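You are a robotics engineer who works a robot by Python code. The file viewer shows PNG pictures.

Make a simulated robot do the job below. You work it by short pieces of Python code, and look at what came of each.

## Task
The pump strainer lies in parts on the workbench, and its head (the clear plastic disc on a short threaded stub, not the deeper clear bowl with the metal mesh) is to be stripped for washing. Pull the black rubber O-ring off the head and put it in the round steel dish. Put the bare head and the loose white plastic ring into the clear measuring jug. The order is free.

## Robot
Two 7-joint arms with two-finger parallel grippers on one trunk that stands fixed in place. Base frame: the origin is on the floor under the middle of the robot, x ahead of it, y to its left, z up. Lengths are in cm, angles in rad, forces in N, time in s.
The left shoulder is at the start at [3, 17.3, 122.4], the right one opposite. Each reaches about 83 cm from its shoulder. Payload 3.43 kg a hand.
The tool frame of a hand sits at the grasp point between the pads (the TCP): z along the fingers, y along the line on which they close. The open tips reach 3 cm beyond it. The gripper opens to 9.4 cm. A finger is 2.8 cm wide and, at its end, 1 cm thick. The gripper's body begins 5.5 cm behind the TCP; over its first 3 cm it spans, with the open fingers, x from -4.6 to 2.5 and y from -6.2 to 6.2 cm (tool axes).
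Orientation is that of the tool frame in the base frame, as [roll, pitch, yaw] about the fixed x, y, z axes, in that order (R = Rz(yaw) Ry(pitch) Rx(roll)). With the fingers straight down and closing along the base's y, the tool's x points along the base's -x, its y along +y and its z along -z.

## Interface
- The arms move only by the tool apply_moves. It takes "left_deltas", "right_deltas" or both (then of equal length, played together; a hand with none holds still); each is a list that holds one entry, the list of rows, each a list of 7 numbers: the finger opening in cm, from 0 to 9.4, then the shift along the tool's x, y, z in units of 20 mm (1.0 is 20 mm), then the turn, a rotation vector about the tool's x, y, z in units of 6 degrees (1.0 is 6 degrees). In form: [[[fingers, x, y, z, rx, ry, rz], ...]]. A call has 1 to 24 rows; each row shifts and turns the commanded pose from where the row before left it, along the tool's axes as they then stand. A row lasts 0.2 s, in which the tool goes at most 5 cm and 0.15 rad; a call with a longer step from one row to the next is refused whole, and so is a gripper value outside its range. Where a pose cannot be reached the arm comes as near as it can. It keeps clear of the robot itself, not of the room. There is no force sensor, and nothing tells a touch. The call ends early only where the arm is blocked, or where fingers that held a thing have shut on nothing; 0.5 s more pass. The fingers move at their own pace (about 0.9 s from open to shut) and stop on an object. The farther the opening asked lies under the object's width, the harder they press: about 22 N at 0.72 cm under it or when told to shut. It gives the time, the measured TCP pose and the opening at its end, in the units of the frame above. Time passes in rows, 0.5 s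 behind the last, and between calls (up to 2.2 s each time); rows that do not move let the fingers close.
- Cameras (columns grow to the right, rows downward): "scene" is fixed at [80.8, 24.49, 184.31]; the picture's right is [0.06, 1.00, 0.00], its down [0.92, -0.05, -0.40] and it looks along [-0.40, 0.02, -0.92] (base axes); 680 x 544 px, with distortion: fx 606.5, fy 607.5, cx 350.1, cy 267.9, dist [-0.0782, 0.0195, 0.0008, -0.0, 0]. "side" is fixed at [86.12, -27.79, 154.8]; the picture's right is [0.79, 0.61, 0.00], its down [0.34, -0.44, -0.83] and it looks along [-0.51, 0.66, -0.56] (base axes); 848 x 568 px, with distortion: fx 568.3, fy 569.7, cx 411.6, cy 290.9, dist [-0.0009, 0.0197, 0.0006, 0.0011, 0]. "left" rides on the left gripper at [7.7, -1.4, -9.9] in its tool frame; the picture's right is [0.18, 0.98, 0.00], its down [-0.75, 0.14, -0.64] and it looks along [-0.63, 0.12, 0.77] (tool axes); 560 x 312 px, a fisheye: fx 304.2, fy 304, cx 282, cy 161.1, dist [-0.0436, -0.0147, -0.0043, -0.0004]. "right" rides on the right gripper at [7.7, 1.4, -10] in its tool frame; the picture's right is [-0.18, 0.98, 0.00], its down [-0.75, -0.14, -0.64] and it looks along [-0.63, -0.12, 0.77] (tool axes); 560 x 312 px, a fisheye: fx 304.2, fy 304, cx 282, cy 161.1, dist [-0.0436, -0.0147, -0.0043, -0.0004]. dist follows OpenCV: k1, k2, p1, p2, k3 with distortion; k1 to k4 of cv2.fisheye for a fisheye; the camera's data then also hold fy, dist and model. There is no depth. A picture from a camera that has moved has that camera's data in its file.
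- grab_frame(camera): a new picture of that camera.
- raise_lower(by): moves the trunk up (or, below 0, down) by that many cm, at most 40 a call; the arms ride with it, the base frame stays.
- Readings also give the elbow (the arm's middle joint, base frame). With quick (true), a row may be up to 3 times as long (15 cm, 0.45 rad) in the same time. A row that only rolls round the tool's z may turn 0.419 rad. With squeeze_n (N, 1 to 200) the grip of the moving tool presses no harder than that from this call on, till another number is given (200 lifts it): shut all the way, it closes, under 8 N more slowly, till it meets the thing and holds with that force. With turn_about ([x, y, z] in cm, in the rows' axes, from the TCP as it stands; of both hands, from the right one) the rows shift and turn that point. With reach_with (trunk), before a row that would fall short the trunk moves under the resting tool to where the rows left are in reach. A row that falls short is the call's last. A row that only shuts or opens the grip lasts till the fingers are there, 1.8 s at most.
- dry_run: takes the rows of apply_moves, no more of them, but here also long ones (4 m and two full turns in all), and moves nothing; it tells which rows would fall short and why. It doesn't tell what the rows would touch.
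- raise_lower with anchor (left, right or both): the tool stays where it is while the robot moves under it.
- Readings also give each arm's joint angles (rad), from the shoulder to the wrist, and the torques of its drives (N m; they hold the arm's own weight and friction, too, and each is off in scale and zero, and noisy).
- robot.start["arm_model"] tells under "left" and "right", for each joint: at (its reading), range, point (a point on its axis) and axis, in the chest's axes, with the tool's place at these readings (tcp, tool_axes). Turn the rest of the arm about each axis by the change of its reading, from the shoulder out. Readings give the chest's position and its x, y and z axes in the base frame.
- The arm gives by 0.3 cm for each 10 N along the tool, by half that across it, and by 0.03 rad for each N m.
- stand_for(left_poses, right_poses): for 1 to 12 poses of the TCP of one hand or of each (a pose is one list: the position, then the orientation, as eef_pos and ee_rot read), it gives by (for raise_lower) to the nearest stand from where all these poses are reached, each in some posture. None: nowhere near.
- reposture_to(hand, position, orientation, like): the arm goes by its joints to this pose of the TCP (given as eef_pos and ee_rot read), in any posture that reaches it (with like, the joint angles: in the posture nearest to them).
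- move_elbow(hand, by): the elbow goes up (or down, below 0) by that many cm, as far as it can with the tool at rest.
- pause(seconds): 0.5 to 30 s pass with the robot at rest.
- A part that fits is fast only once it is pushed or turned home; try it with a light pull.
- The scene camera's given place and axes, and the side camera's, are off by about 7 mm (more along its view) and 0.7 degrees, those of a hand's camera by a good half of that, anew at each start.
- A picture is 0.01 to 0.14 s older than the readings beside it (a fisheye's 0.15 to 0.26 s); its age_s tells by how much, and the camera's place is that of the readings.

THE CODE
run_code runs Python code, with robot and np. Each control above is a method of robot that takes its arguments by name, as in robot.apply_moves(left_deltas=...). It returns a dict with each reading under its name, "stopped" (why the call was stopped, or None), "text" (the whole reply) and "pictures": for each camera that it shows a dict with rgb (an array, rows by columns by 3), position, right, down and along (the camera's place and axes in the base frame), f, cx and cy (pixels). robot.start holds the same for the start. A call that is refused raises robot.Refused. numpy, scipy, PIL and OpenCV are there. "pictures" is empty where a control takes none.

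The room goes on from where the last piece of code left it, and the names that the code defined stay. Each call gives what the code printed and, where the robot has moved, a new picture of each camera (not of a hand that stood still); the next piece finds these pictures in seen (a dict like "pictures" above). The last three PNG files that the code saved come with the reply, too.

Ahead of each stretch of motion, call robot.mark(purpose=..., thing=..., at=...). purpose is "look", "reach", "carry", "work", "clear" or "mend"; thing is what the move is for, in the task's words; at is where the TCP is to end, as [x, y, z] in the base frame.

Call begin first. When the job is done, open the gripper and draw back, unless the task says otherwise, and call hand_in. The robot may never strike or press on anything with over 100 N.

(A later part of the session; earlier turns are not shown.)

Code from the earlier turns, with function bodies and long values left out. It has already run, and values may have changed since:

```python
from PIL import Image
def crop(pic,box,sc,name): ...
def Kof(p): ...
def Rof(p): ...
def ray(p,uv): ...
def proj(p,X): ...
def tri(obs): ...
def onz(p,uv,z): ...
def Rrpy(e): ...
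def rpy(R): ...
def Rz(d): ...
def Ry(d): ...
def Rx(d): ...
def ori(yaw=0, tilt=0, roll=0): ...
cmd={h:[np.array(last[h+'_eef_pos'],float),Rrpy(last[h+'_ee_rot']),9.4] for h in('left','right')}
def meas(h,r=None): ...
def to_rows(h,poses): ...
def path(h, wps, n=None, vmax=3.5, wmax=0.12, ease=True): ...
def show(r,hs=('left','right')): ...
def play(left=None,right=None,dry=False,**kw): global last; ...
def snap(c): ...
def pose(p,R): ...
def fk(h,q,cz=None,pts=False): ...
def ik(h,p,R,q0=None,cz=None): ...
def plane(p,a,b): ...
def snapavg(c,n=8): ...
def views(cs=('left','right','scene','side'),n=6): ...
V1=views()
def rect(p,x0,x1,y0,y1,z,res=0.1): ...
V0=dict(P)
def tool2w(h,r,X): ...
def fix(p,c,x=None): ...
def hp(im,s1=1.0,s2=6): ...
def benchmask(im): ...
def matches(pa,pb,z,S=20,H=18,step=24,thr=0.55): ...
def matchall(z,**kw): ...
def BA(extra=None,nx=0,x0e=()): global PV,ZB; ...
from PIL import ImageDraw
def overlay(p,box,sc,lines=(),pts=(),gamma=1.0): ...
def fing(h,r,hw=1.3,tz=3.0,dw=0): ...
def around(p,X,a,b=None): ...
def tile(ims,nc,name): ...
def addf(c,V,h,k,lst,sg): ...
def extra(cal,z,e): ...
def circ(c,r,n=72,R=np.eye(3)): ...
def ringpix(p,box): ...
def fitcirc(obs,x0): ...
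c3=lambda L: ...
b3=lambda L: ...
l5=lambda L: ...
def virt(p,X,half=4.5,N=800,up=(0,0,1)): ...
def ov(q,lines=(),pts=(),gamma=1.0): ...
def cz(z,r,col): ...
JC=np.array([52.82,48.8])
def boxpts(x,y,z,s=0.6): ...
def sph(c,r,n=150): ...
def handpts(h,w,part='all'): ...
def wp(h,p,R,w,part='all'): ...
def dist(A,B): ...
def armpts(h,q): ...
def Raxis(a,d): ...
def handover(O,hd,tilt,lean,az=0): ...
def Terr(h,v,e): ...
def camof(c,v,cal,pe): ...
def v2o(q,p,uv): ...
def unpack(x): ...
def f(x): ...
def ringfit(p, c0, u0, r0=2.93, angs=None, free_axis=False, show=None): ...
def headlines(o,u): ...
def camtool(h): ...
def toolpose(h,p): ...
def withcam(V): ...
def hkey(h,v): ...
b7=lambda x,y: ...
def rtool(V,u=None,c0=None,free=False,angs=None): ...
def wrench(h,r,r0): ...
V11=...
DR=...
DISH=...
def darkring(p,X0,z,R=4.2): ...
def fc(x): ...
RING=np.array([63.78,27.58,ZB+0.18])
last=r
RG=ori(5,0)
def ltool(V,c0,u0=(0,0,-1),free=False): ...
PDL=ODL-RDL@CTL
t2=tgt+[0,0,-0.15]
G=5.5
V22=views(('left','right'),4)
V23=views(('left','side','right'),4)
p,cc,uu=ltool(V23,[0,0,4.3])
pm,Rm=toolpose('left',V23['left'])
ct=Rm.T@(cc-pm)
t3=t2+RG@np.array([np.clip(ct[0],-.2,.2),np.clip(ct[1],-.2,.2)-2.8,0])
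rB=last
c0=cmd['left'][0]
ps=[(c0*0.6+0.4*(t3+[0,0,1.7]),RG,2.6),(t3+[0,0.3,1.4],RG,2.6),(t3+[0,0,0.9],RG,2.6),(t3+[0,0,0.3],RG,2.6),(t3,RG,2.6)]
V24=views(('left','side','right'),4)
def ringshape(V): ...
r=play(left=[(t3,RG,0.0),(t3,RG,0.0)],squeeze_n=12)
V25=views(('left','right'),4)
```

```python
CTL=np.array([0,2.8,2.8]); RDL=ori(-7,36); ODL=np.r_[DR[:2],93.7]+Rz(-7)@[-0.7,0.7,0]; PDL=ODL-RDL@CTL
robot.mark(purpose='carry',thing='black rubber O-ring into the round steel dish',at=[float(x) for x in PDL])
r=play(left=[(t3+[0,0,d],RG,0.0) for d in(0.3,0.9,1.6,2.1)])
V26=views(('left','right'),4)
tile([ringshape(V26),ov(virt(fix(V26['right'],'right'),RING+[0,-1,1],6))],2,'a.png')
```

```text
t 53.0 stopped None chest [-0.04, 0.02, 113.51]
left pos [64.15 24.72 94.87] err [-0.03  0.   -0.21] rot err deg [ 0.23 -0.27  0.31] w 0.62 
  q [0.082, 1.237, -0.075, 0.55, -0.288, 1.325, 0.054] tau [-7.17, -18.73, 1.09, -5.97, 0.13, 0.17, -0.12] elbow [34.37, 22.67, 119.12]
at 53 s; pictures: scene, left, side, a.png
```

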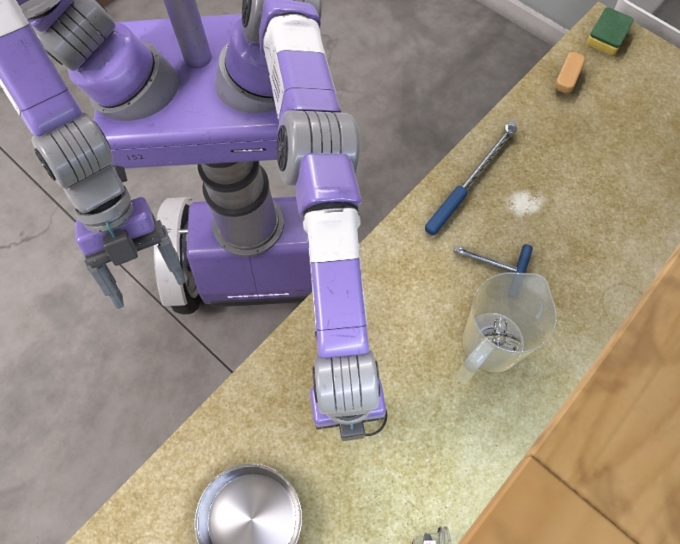

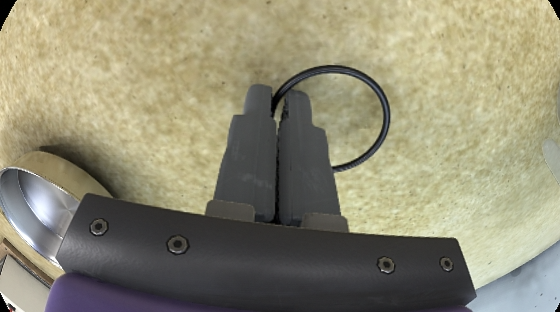

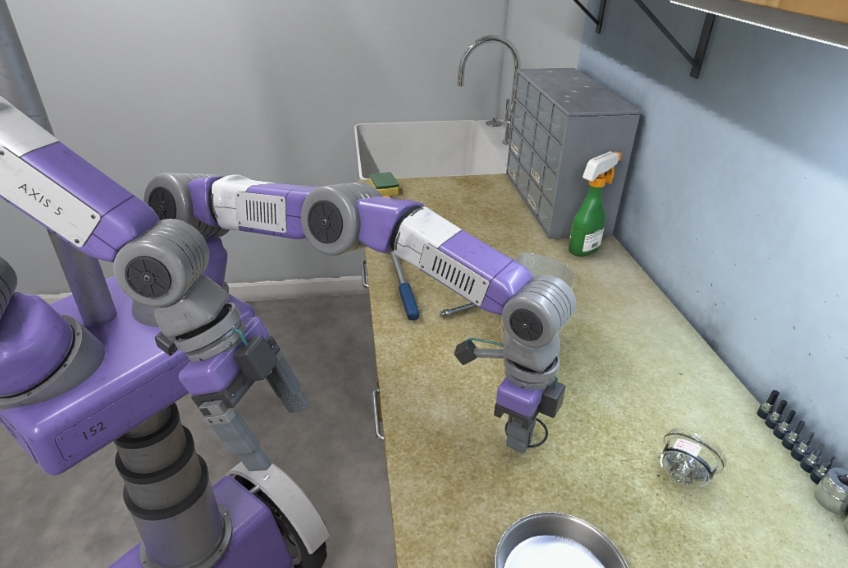

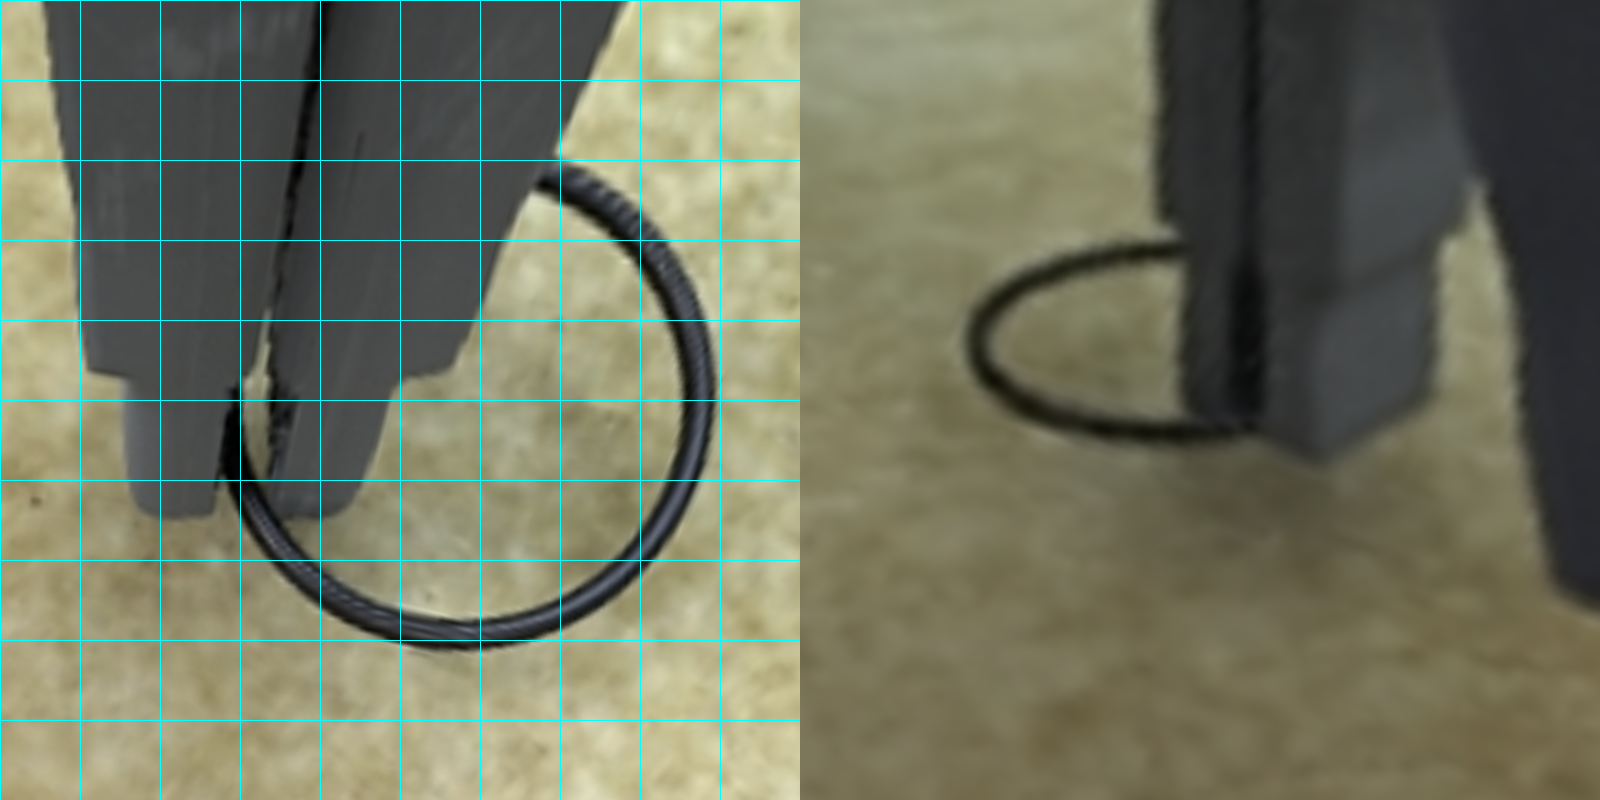

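```python
DB,e=tri([(fix(V1['scene'],'scene'),(251.3,520)),(fix(V11['right'],'right'),(378/6-.5,80+388/6-.5))]);print('dish floor',DB,e)
ODL[2]=max(DB[2]+2.45,93.3); PDL=ODL-RDL@CTL
ps=path('left',[([67,20.5,99.8],ori(1,15),0),(PDL+[-0.8,1.5,4.2],ori(-6,35),0),(PDL,RDL,0)],vmax=2.3,wmax=0.09)
ql=last['left_joint angles'];ok=True
Bq=np.vstack([wp('right',*meas('right'),8),armpts('right',last['right_joint angles'])])
for a in ps:
    ql,el=ik('left',a[0],a[1],ql,113.35); A=wp('left',a[0],a[1],2.2); Rg=circ(CTL,3.1)@a[1].T+a[0]
    d=(dist(A,DISH),dist(Rg,DISH),dist(np.vstack([A,armpts('left',ql)]),Bq)); print(a[0],round(ql[3],2),np.round(d,1)); ok&=min(d)>0.9 and el<.01
d=play(left=ps,dry=True)
if ok and 'every row' in d['text']:
    r=play(left=ps)
```

```text
dish floor [77.75  9.87 91.2 ] [array([-0.2,  0. ]), array([ 0.2, -0.1])]
[64.58 24.11 96.11] 0.63 [ 8.8 10.9 17.4]
[65.45 22.82 98.09] 0.75 [ 7.5  9.2 17.4]
[66.39 21.41 99.48] 0.84 [ 6.1  7.8 16.6]
[67.43 19.86 99.84] 0.89 [ 4.7  6.2 15.6]
[68.73 17.96 99.94] 0.88 [ 3.5  4.5 14.6]
[ 70.2   15.84 100.01] 0.85 [ 2.6  3.2 13.5]
[ 71.66  13.7  100.07] 0.81 [ 2.5  2.3 12. ]
[ 72.97  11.75 100.1 ] 0.77 [ 2.9  1.8 10.6]
[ 73.97  10.19 100.12] 0.77 [4.2 2.3 9.5]
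[74.56  9.16 99.67] 0.75 [3.8 2.8 8.8]
[74.96  8.42 97.3 ] 0.72 [2.3 2.8 7.9]
[75.08  8.16 95.92] 0.71 [1.4 2.8 7.4]
every row is in reach
t 55.7 stopped None chest [-0.03, 0.02, 113.51]
left pos [75.36  8.15 95.69] err [ 0.28 -0.01 -0.23] rot err deg [0.12 0.   0.41] w 0.62 
  q [-0.145, 1.311, -0.094, 0.675, -0.393, 0.593, 0.185] tau [-7.6, -19.96, 1.1, -6.32, -0.02, -0.63, -0.03] elbow [34.78, 15.12, 119.8]
at 56 s; pictures: scene, left, side
```

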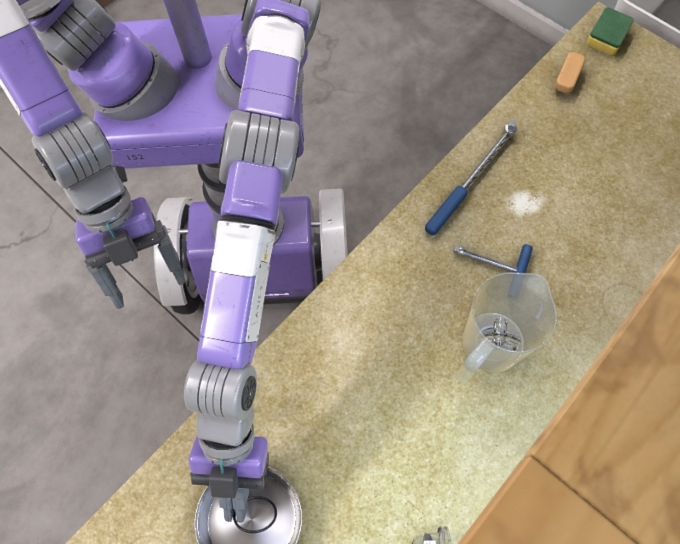

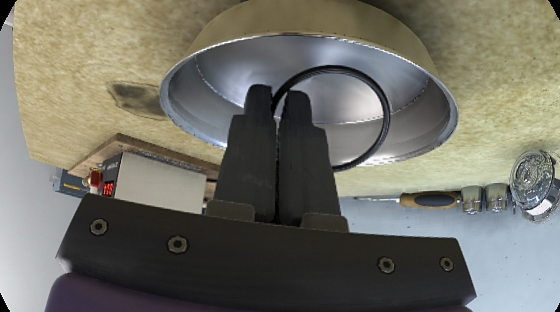

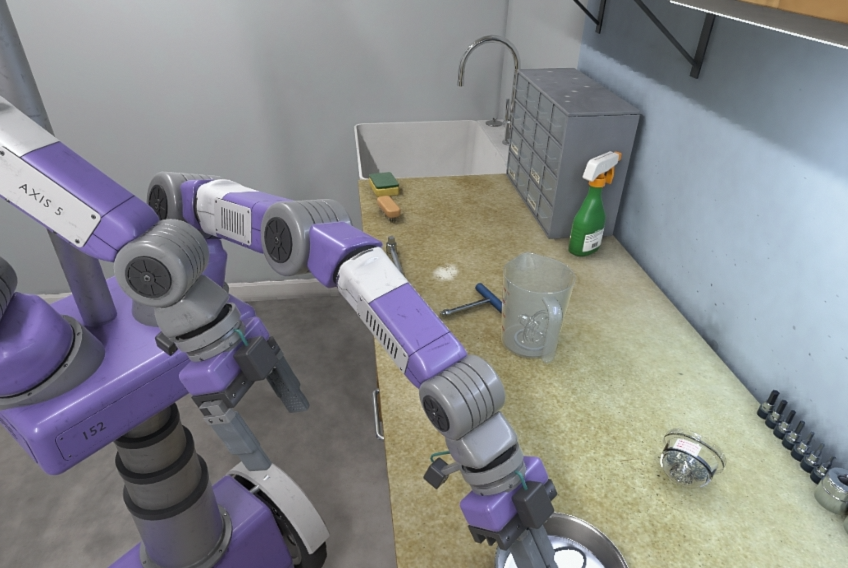

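```python
END=np.array([52,20,113.])
robot.mark(purpose='clear',thing='black rubber O-ring in the round steel dish',at=[float(x) for x in END])
ps=[(PDL,RDL,2.2),(PDL,RDL,2.2)]
cmd['left'][2]=2.2
ps+=path('left',[(PDL+[-2.5,0.5,6],ori(-7,34),2.8),(END,ori(0,15),8.5)],vmax=3.3)
print([ (round(dist(wp('left',*a),DISH),1),round(dist(wp('left',*a),Bq),1)) for a in ps])
r=play(left=ps)
```

```text
[(np.float64(1.4), np.float64(14.1)), (np.float64(1.4), np.float64(14.1)), (np.float64(2.2), np.float64(13.2)), (np.float64(3.5), np.float64(11.7)), (np.float64(5.4), np.float64(10.6)), (np.float64(7.3), np.float64(10.2)), (np.float64(9.5), np.float64(9.9)), (np.float64(12.0), np.float64(10.0)), (np.float64(14.4), np.float64(10.3)), (np.float64(16.7), np.float64(10.9)), (np.float64(19.1), np.float64(12.2)), (np.float64(21.7), np.float64(12.8)), (np.float64(23.1), np.float64(12.9))]
t 59.3 stopped None chest [-0.02, 0.02, 113.51]
left pos [ 52.09  19.9  112.97] err [ 0.09 -0.1  -0.03] rot err deg [-0.03  0.16  0.54] w 8.49 
  q [-0.229, 0.398, -0.176, 1.621, -0.37, 0.915, 0.23] tau [-4.66, -10.91, 1.96, -6.44, 0.15, -0.1, -0.1] elbow [18.54, 24.26, 141.09]
at 59 s; pictures: scene, left, side
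```

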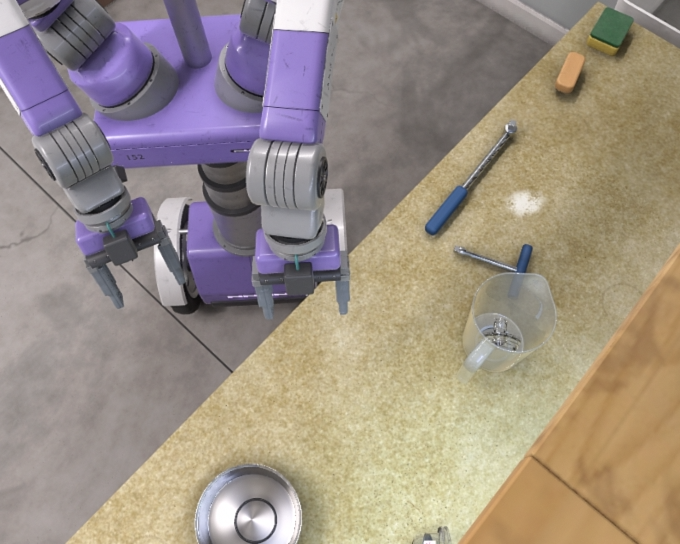

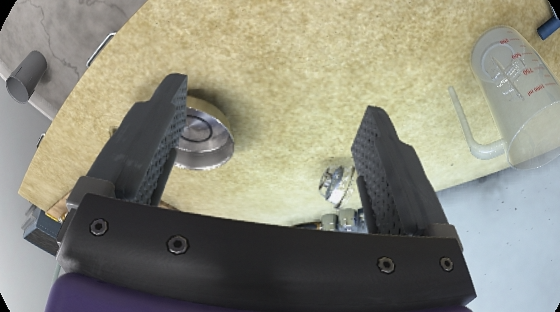

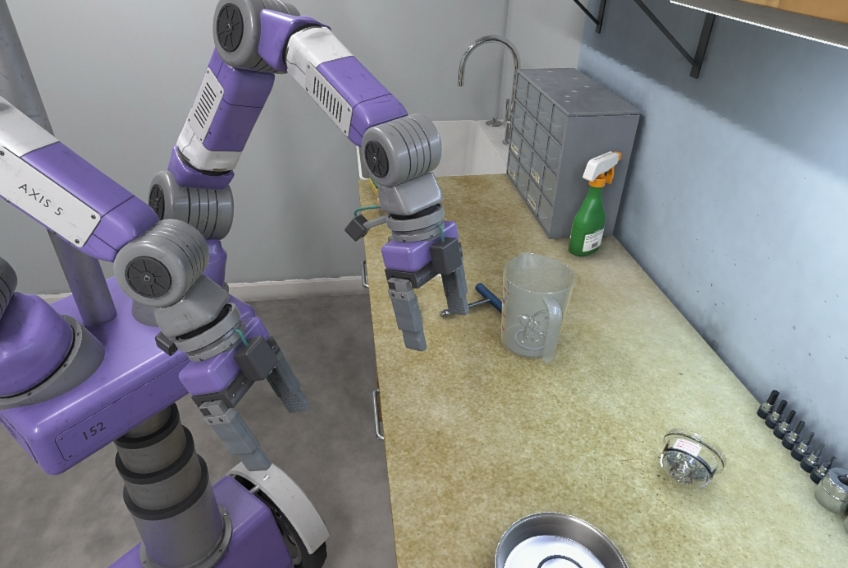

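```python
VE=views(n=3)
tile([ov(virt(fix(VE[k],k),[JC[0],JC[1],95],9)) for k in('scene','side','left','right')],2,'a.png')
tile([Image.fromarray(np.clip(3*np.abs(VE[k]['rgb'].astype(float)-V0[k]['rgb']),0,255).astype(np.uint8)) for k in('scene','side')],2,'b.png')
```

```text
at 59 s; pictures: a.png, b.png
```

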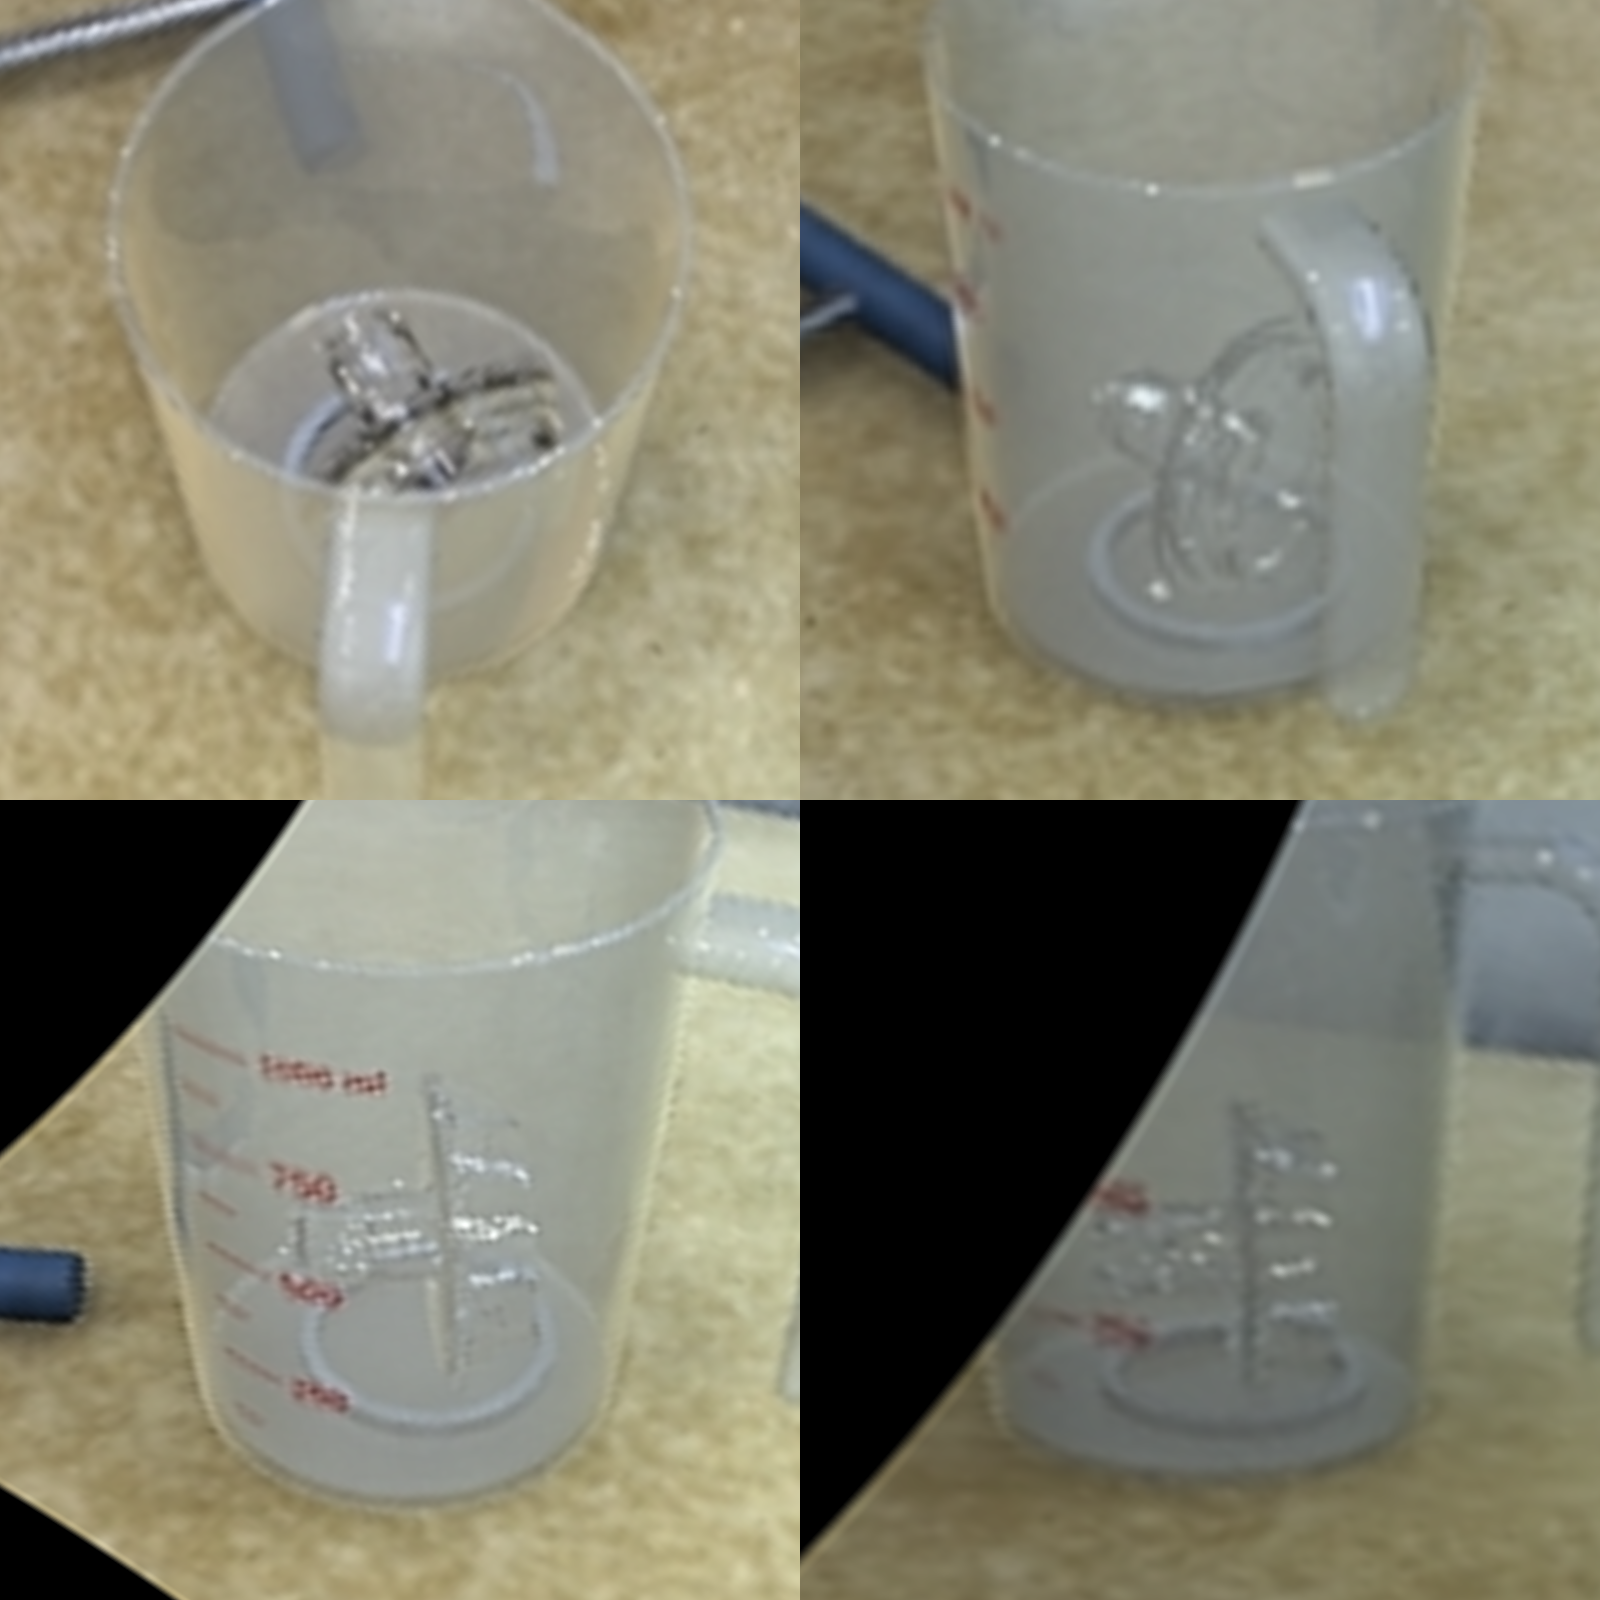

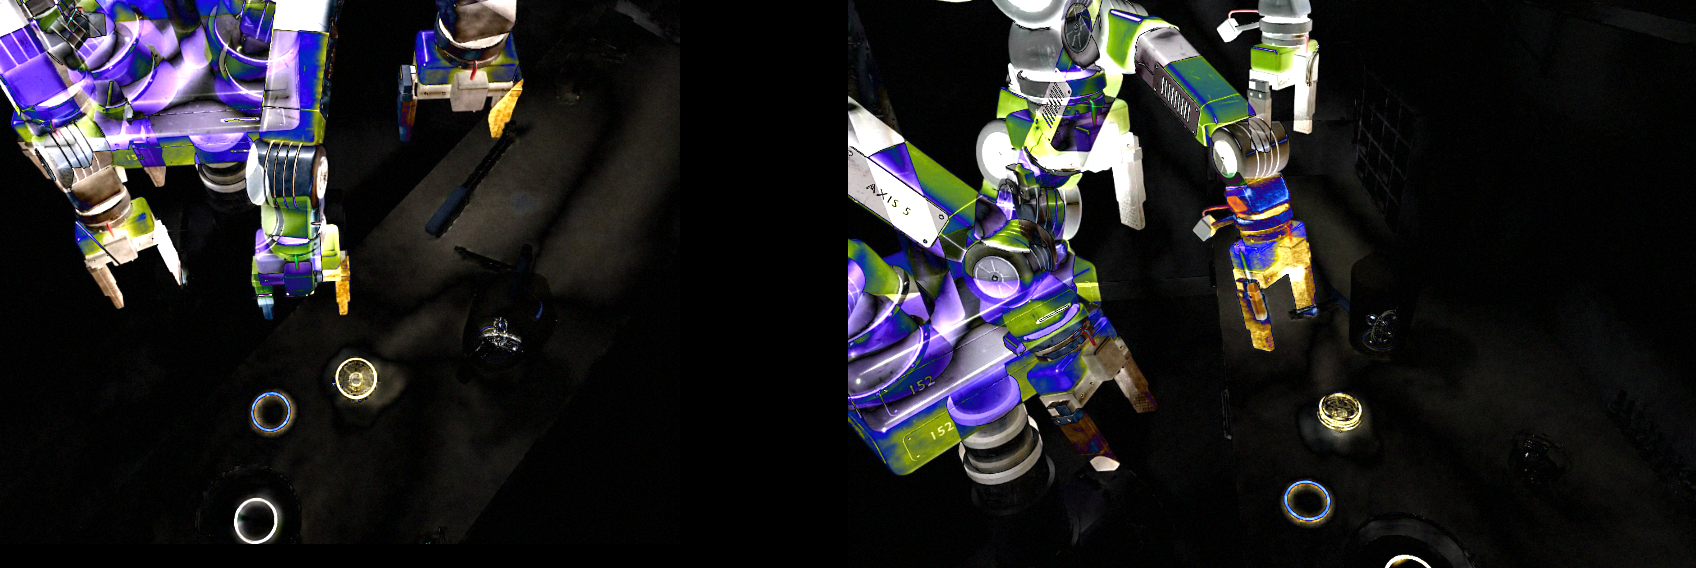

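Request:
hand_in()

```text
Handed in.
```

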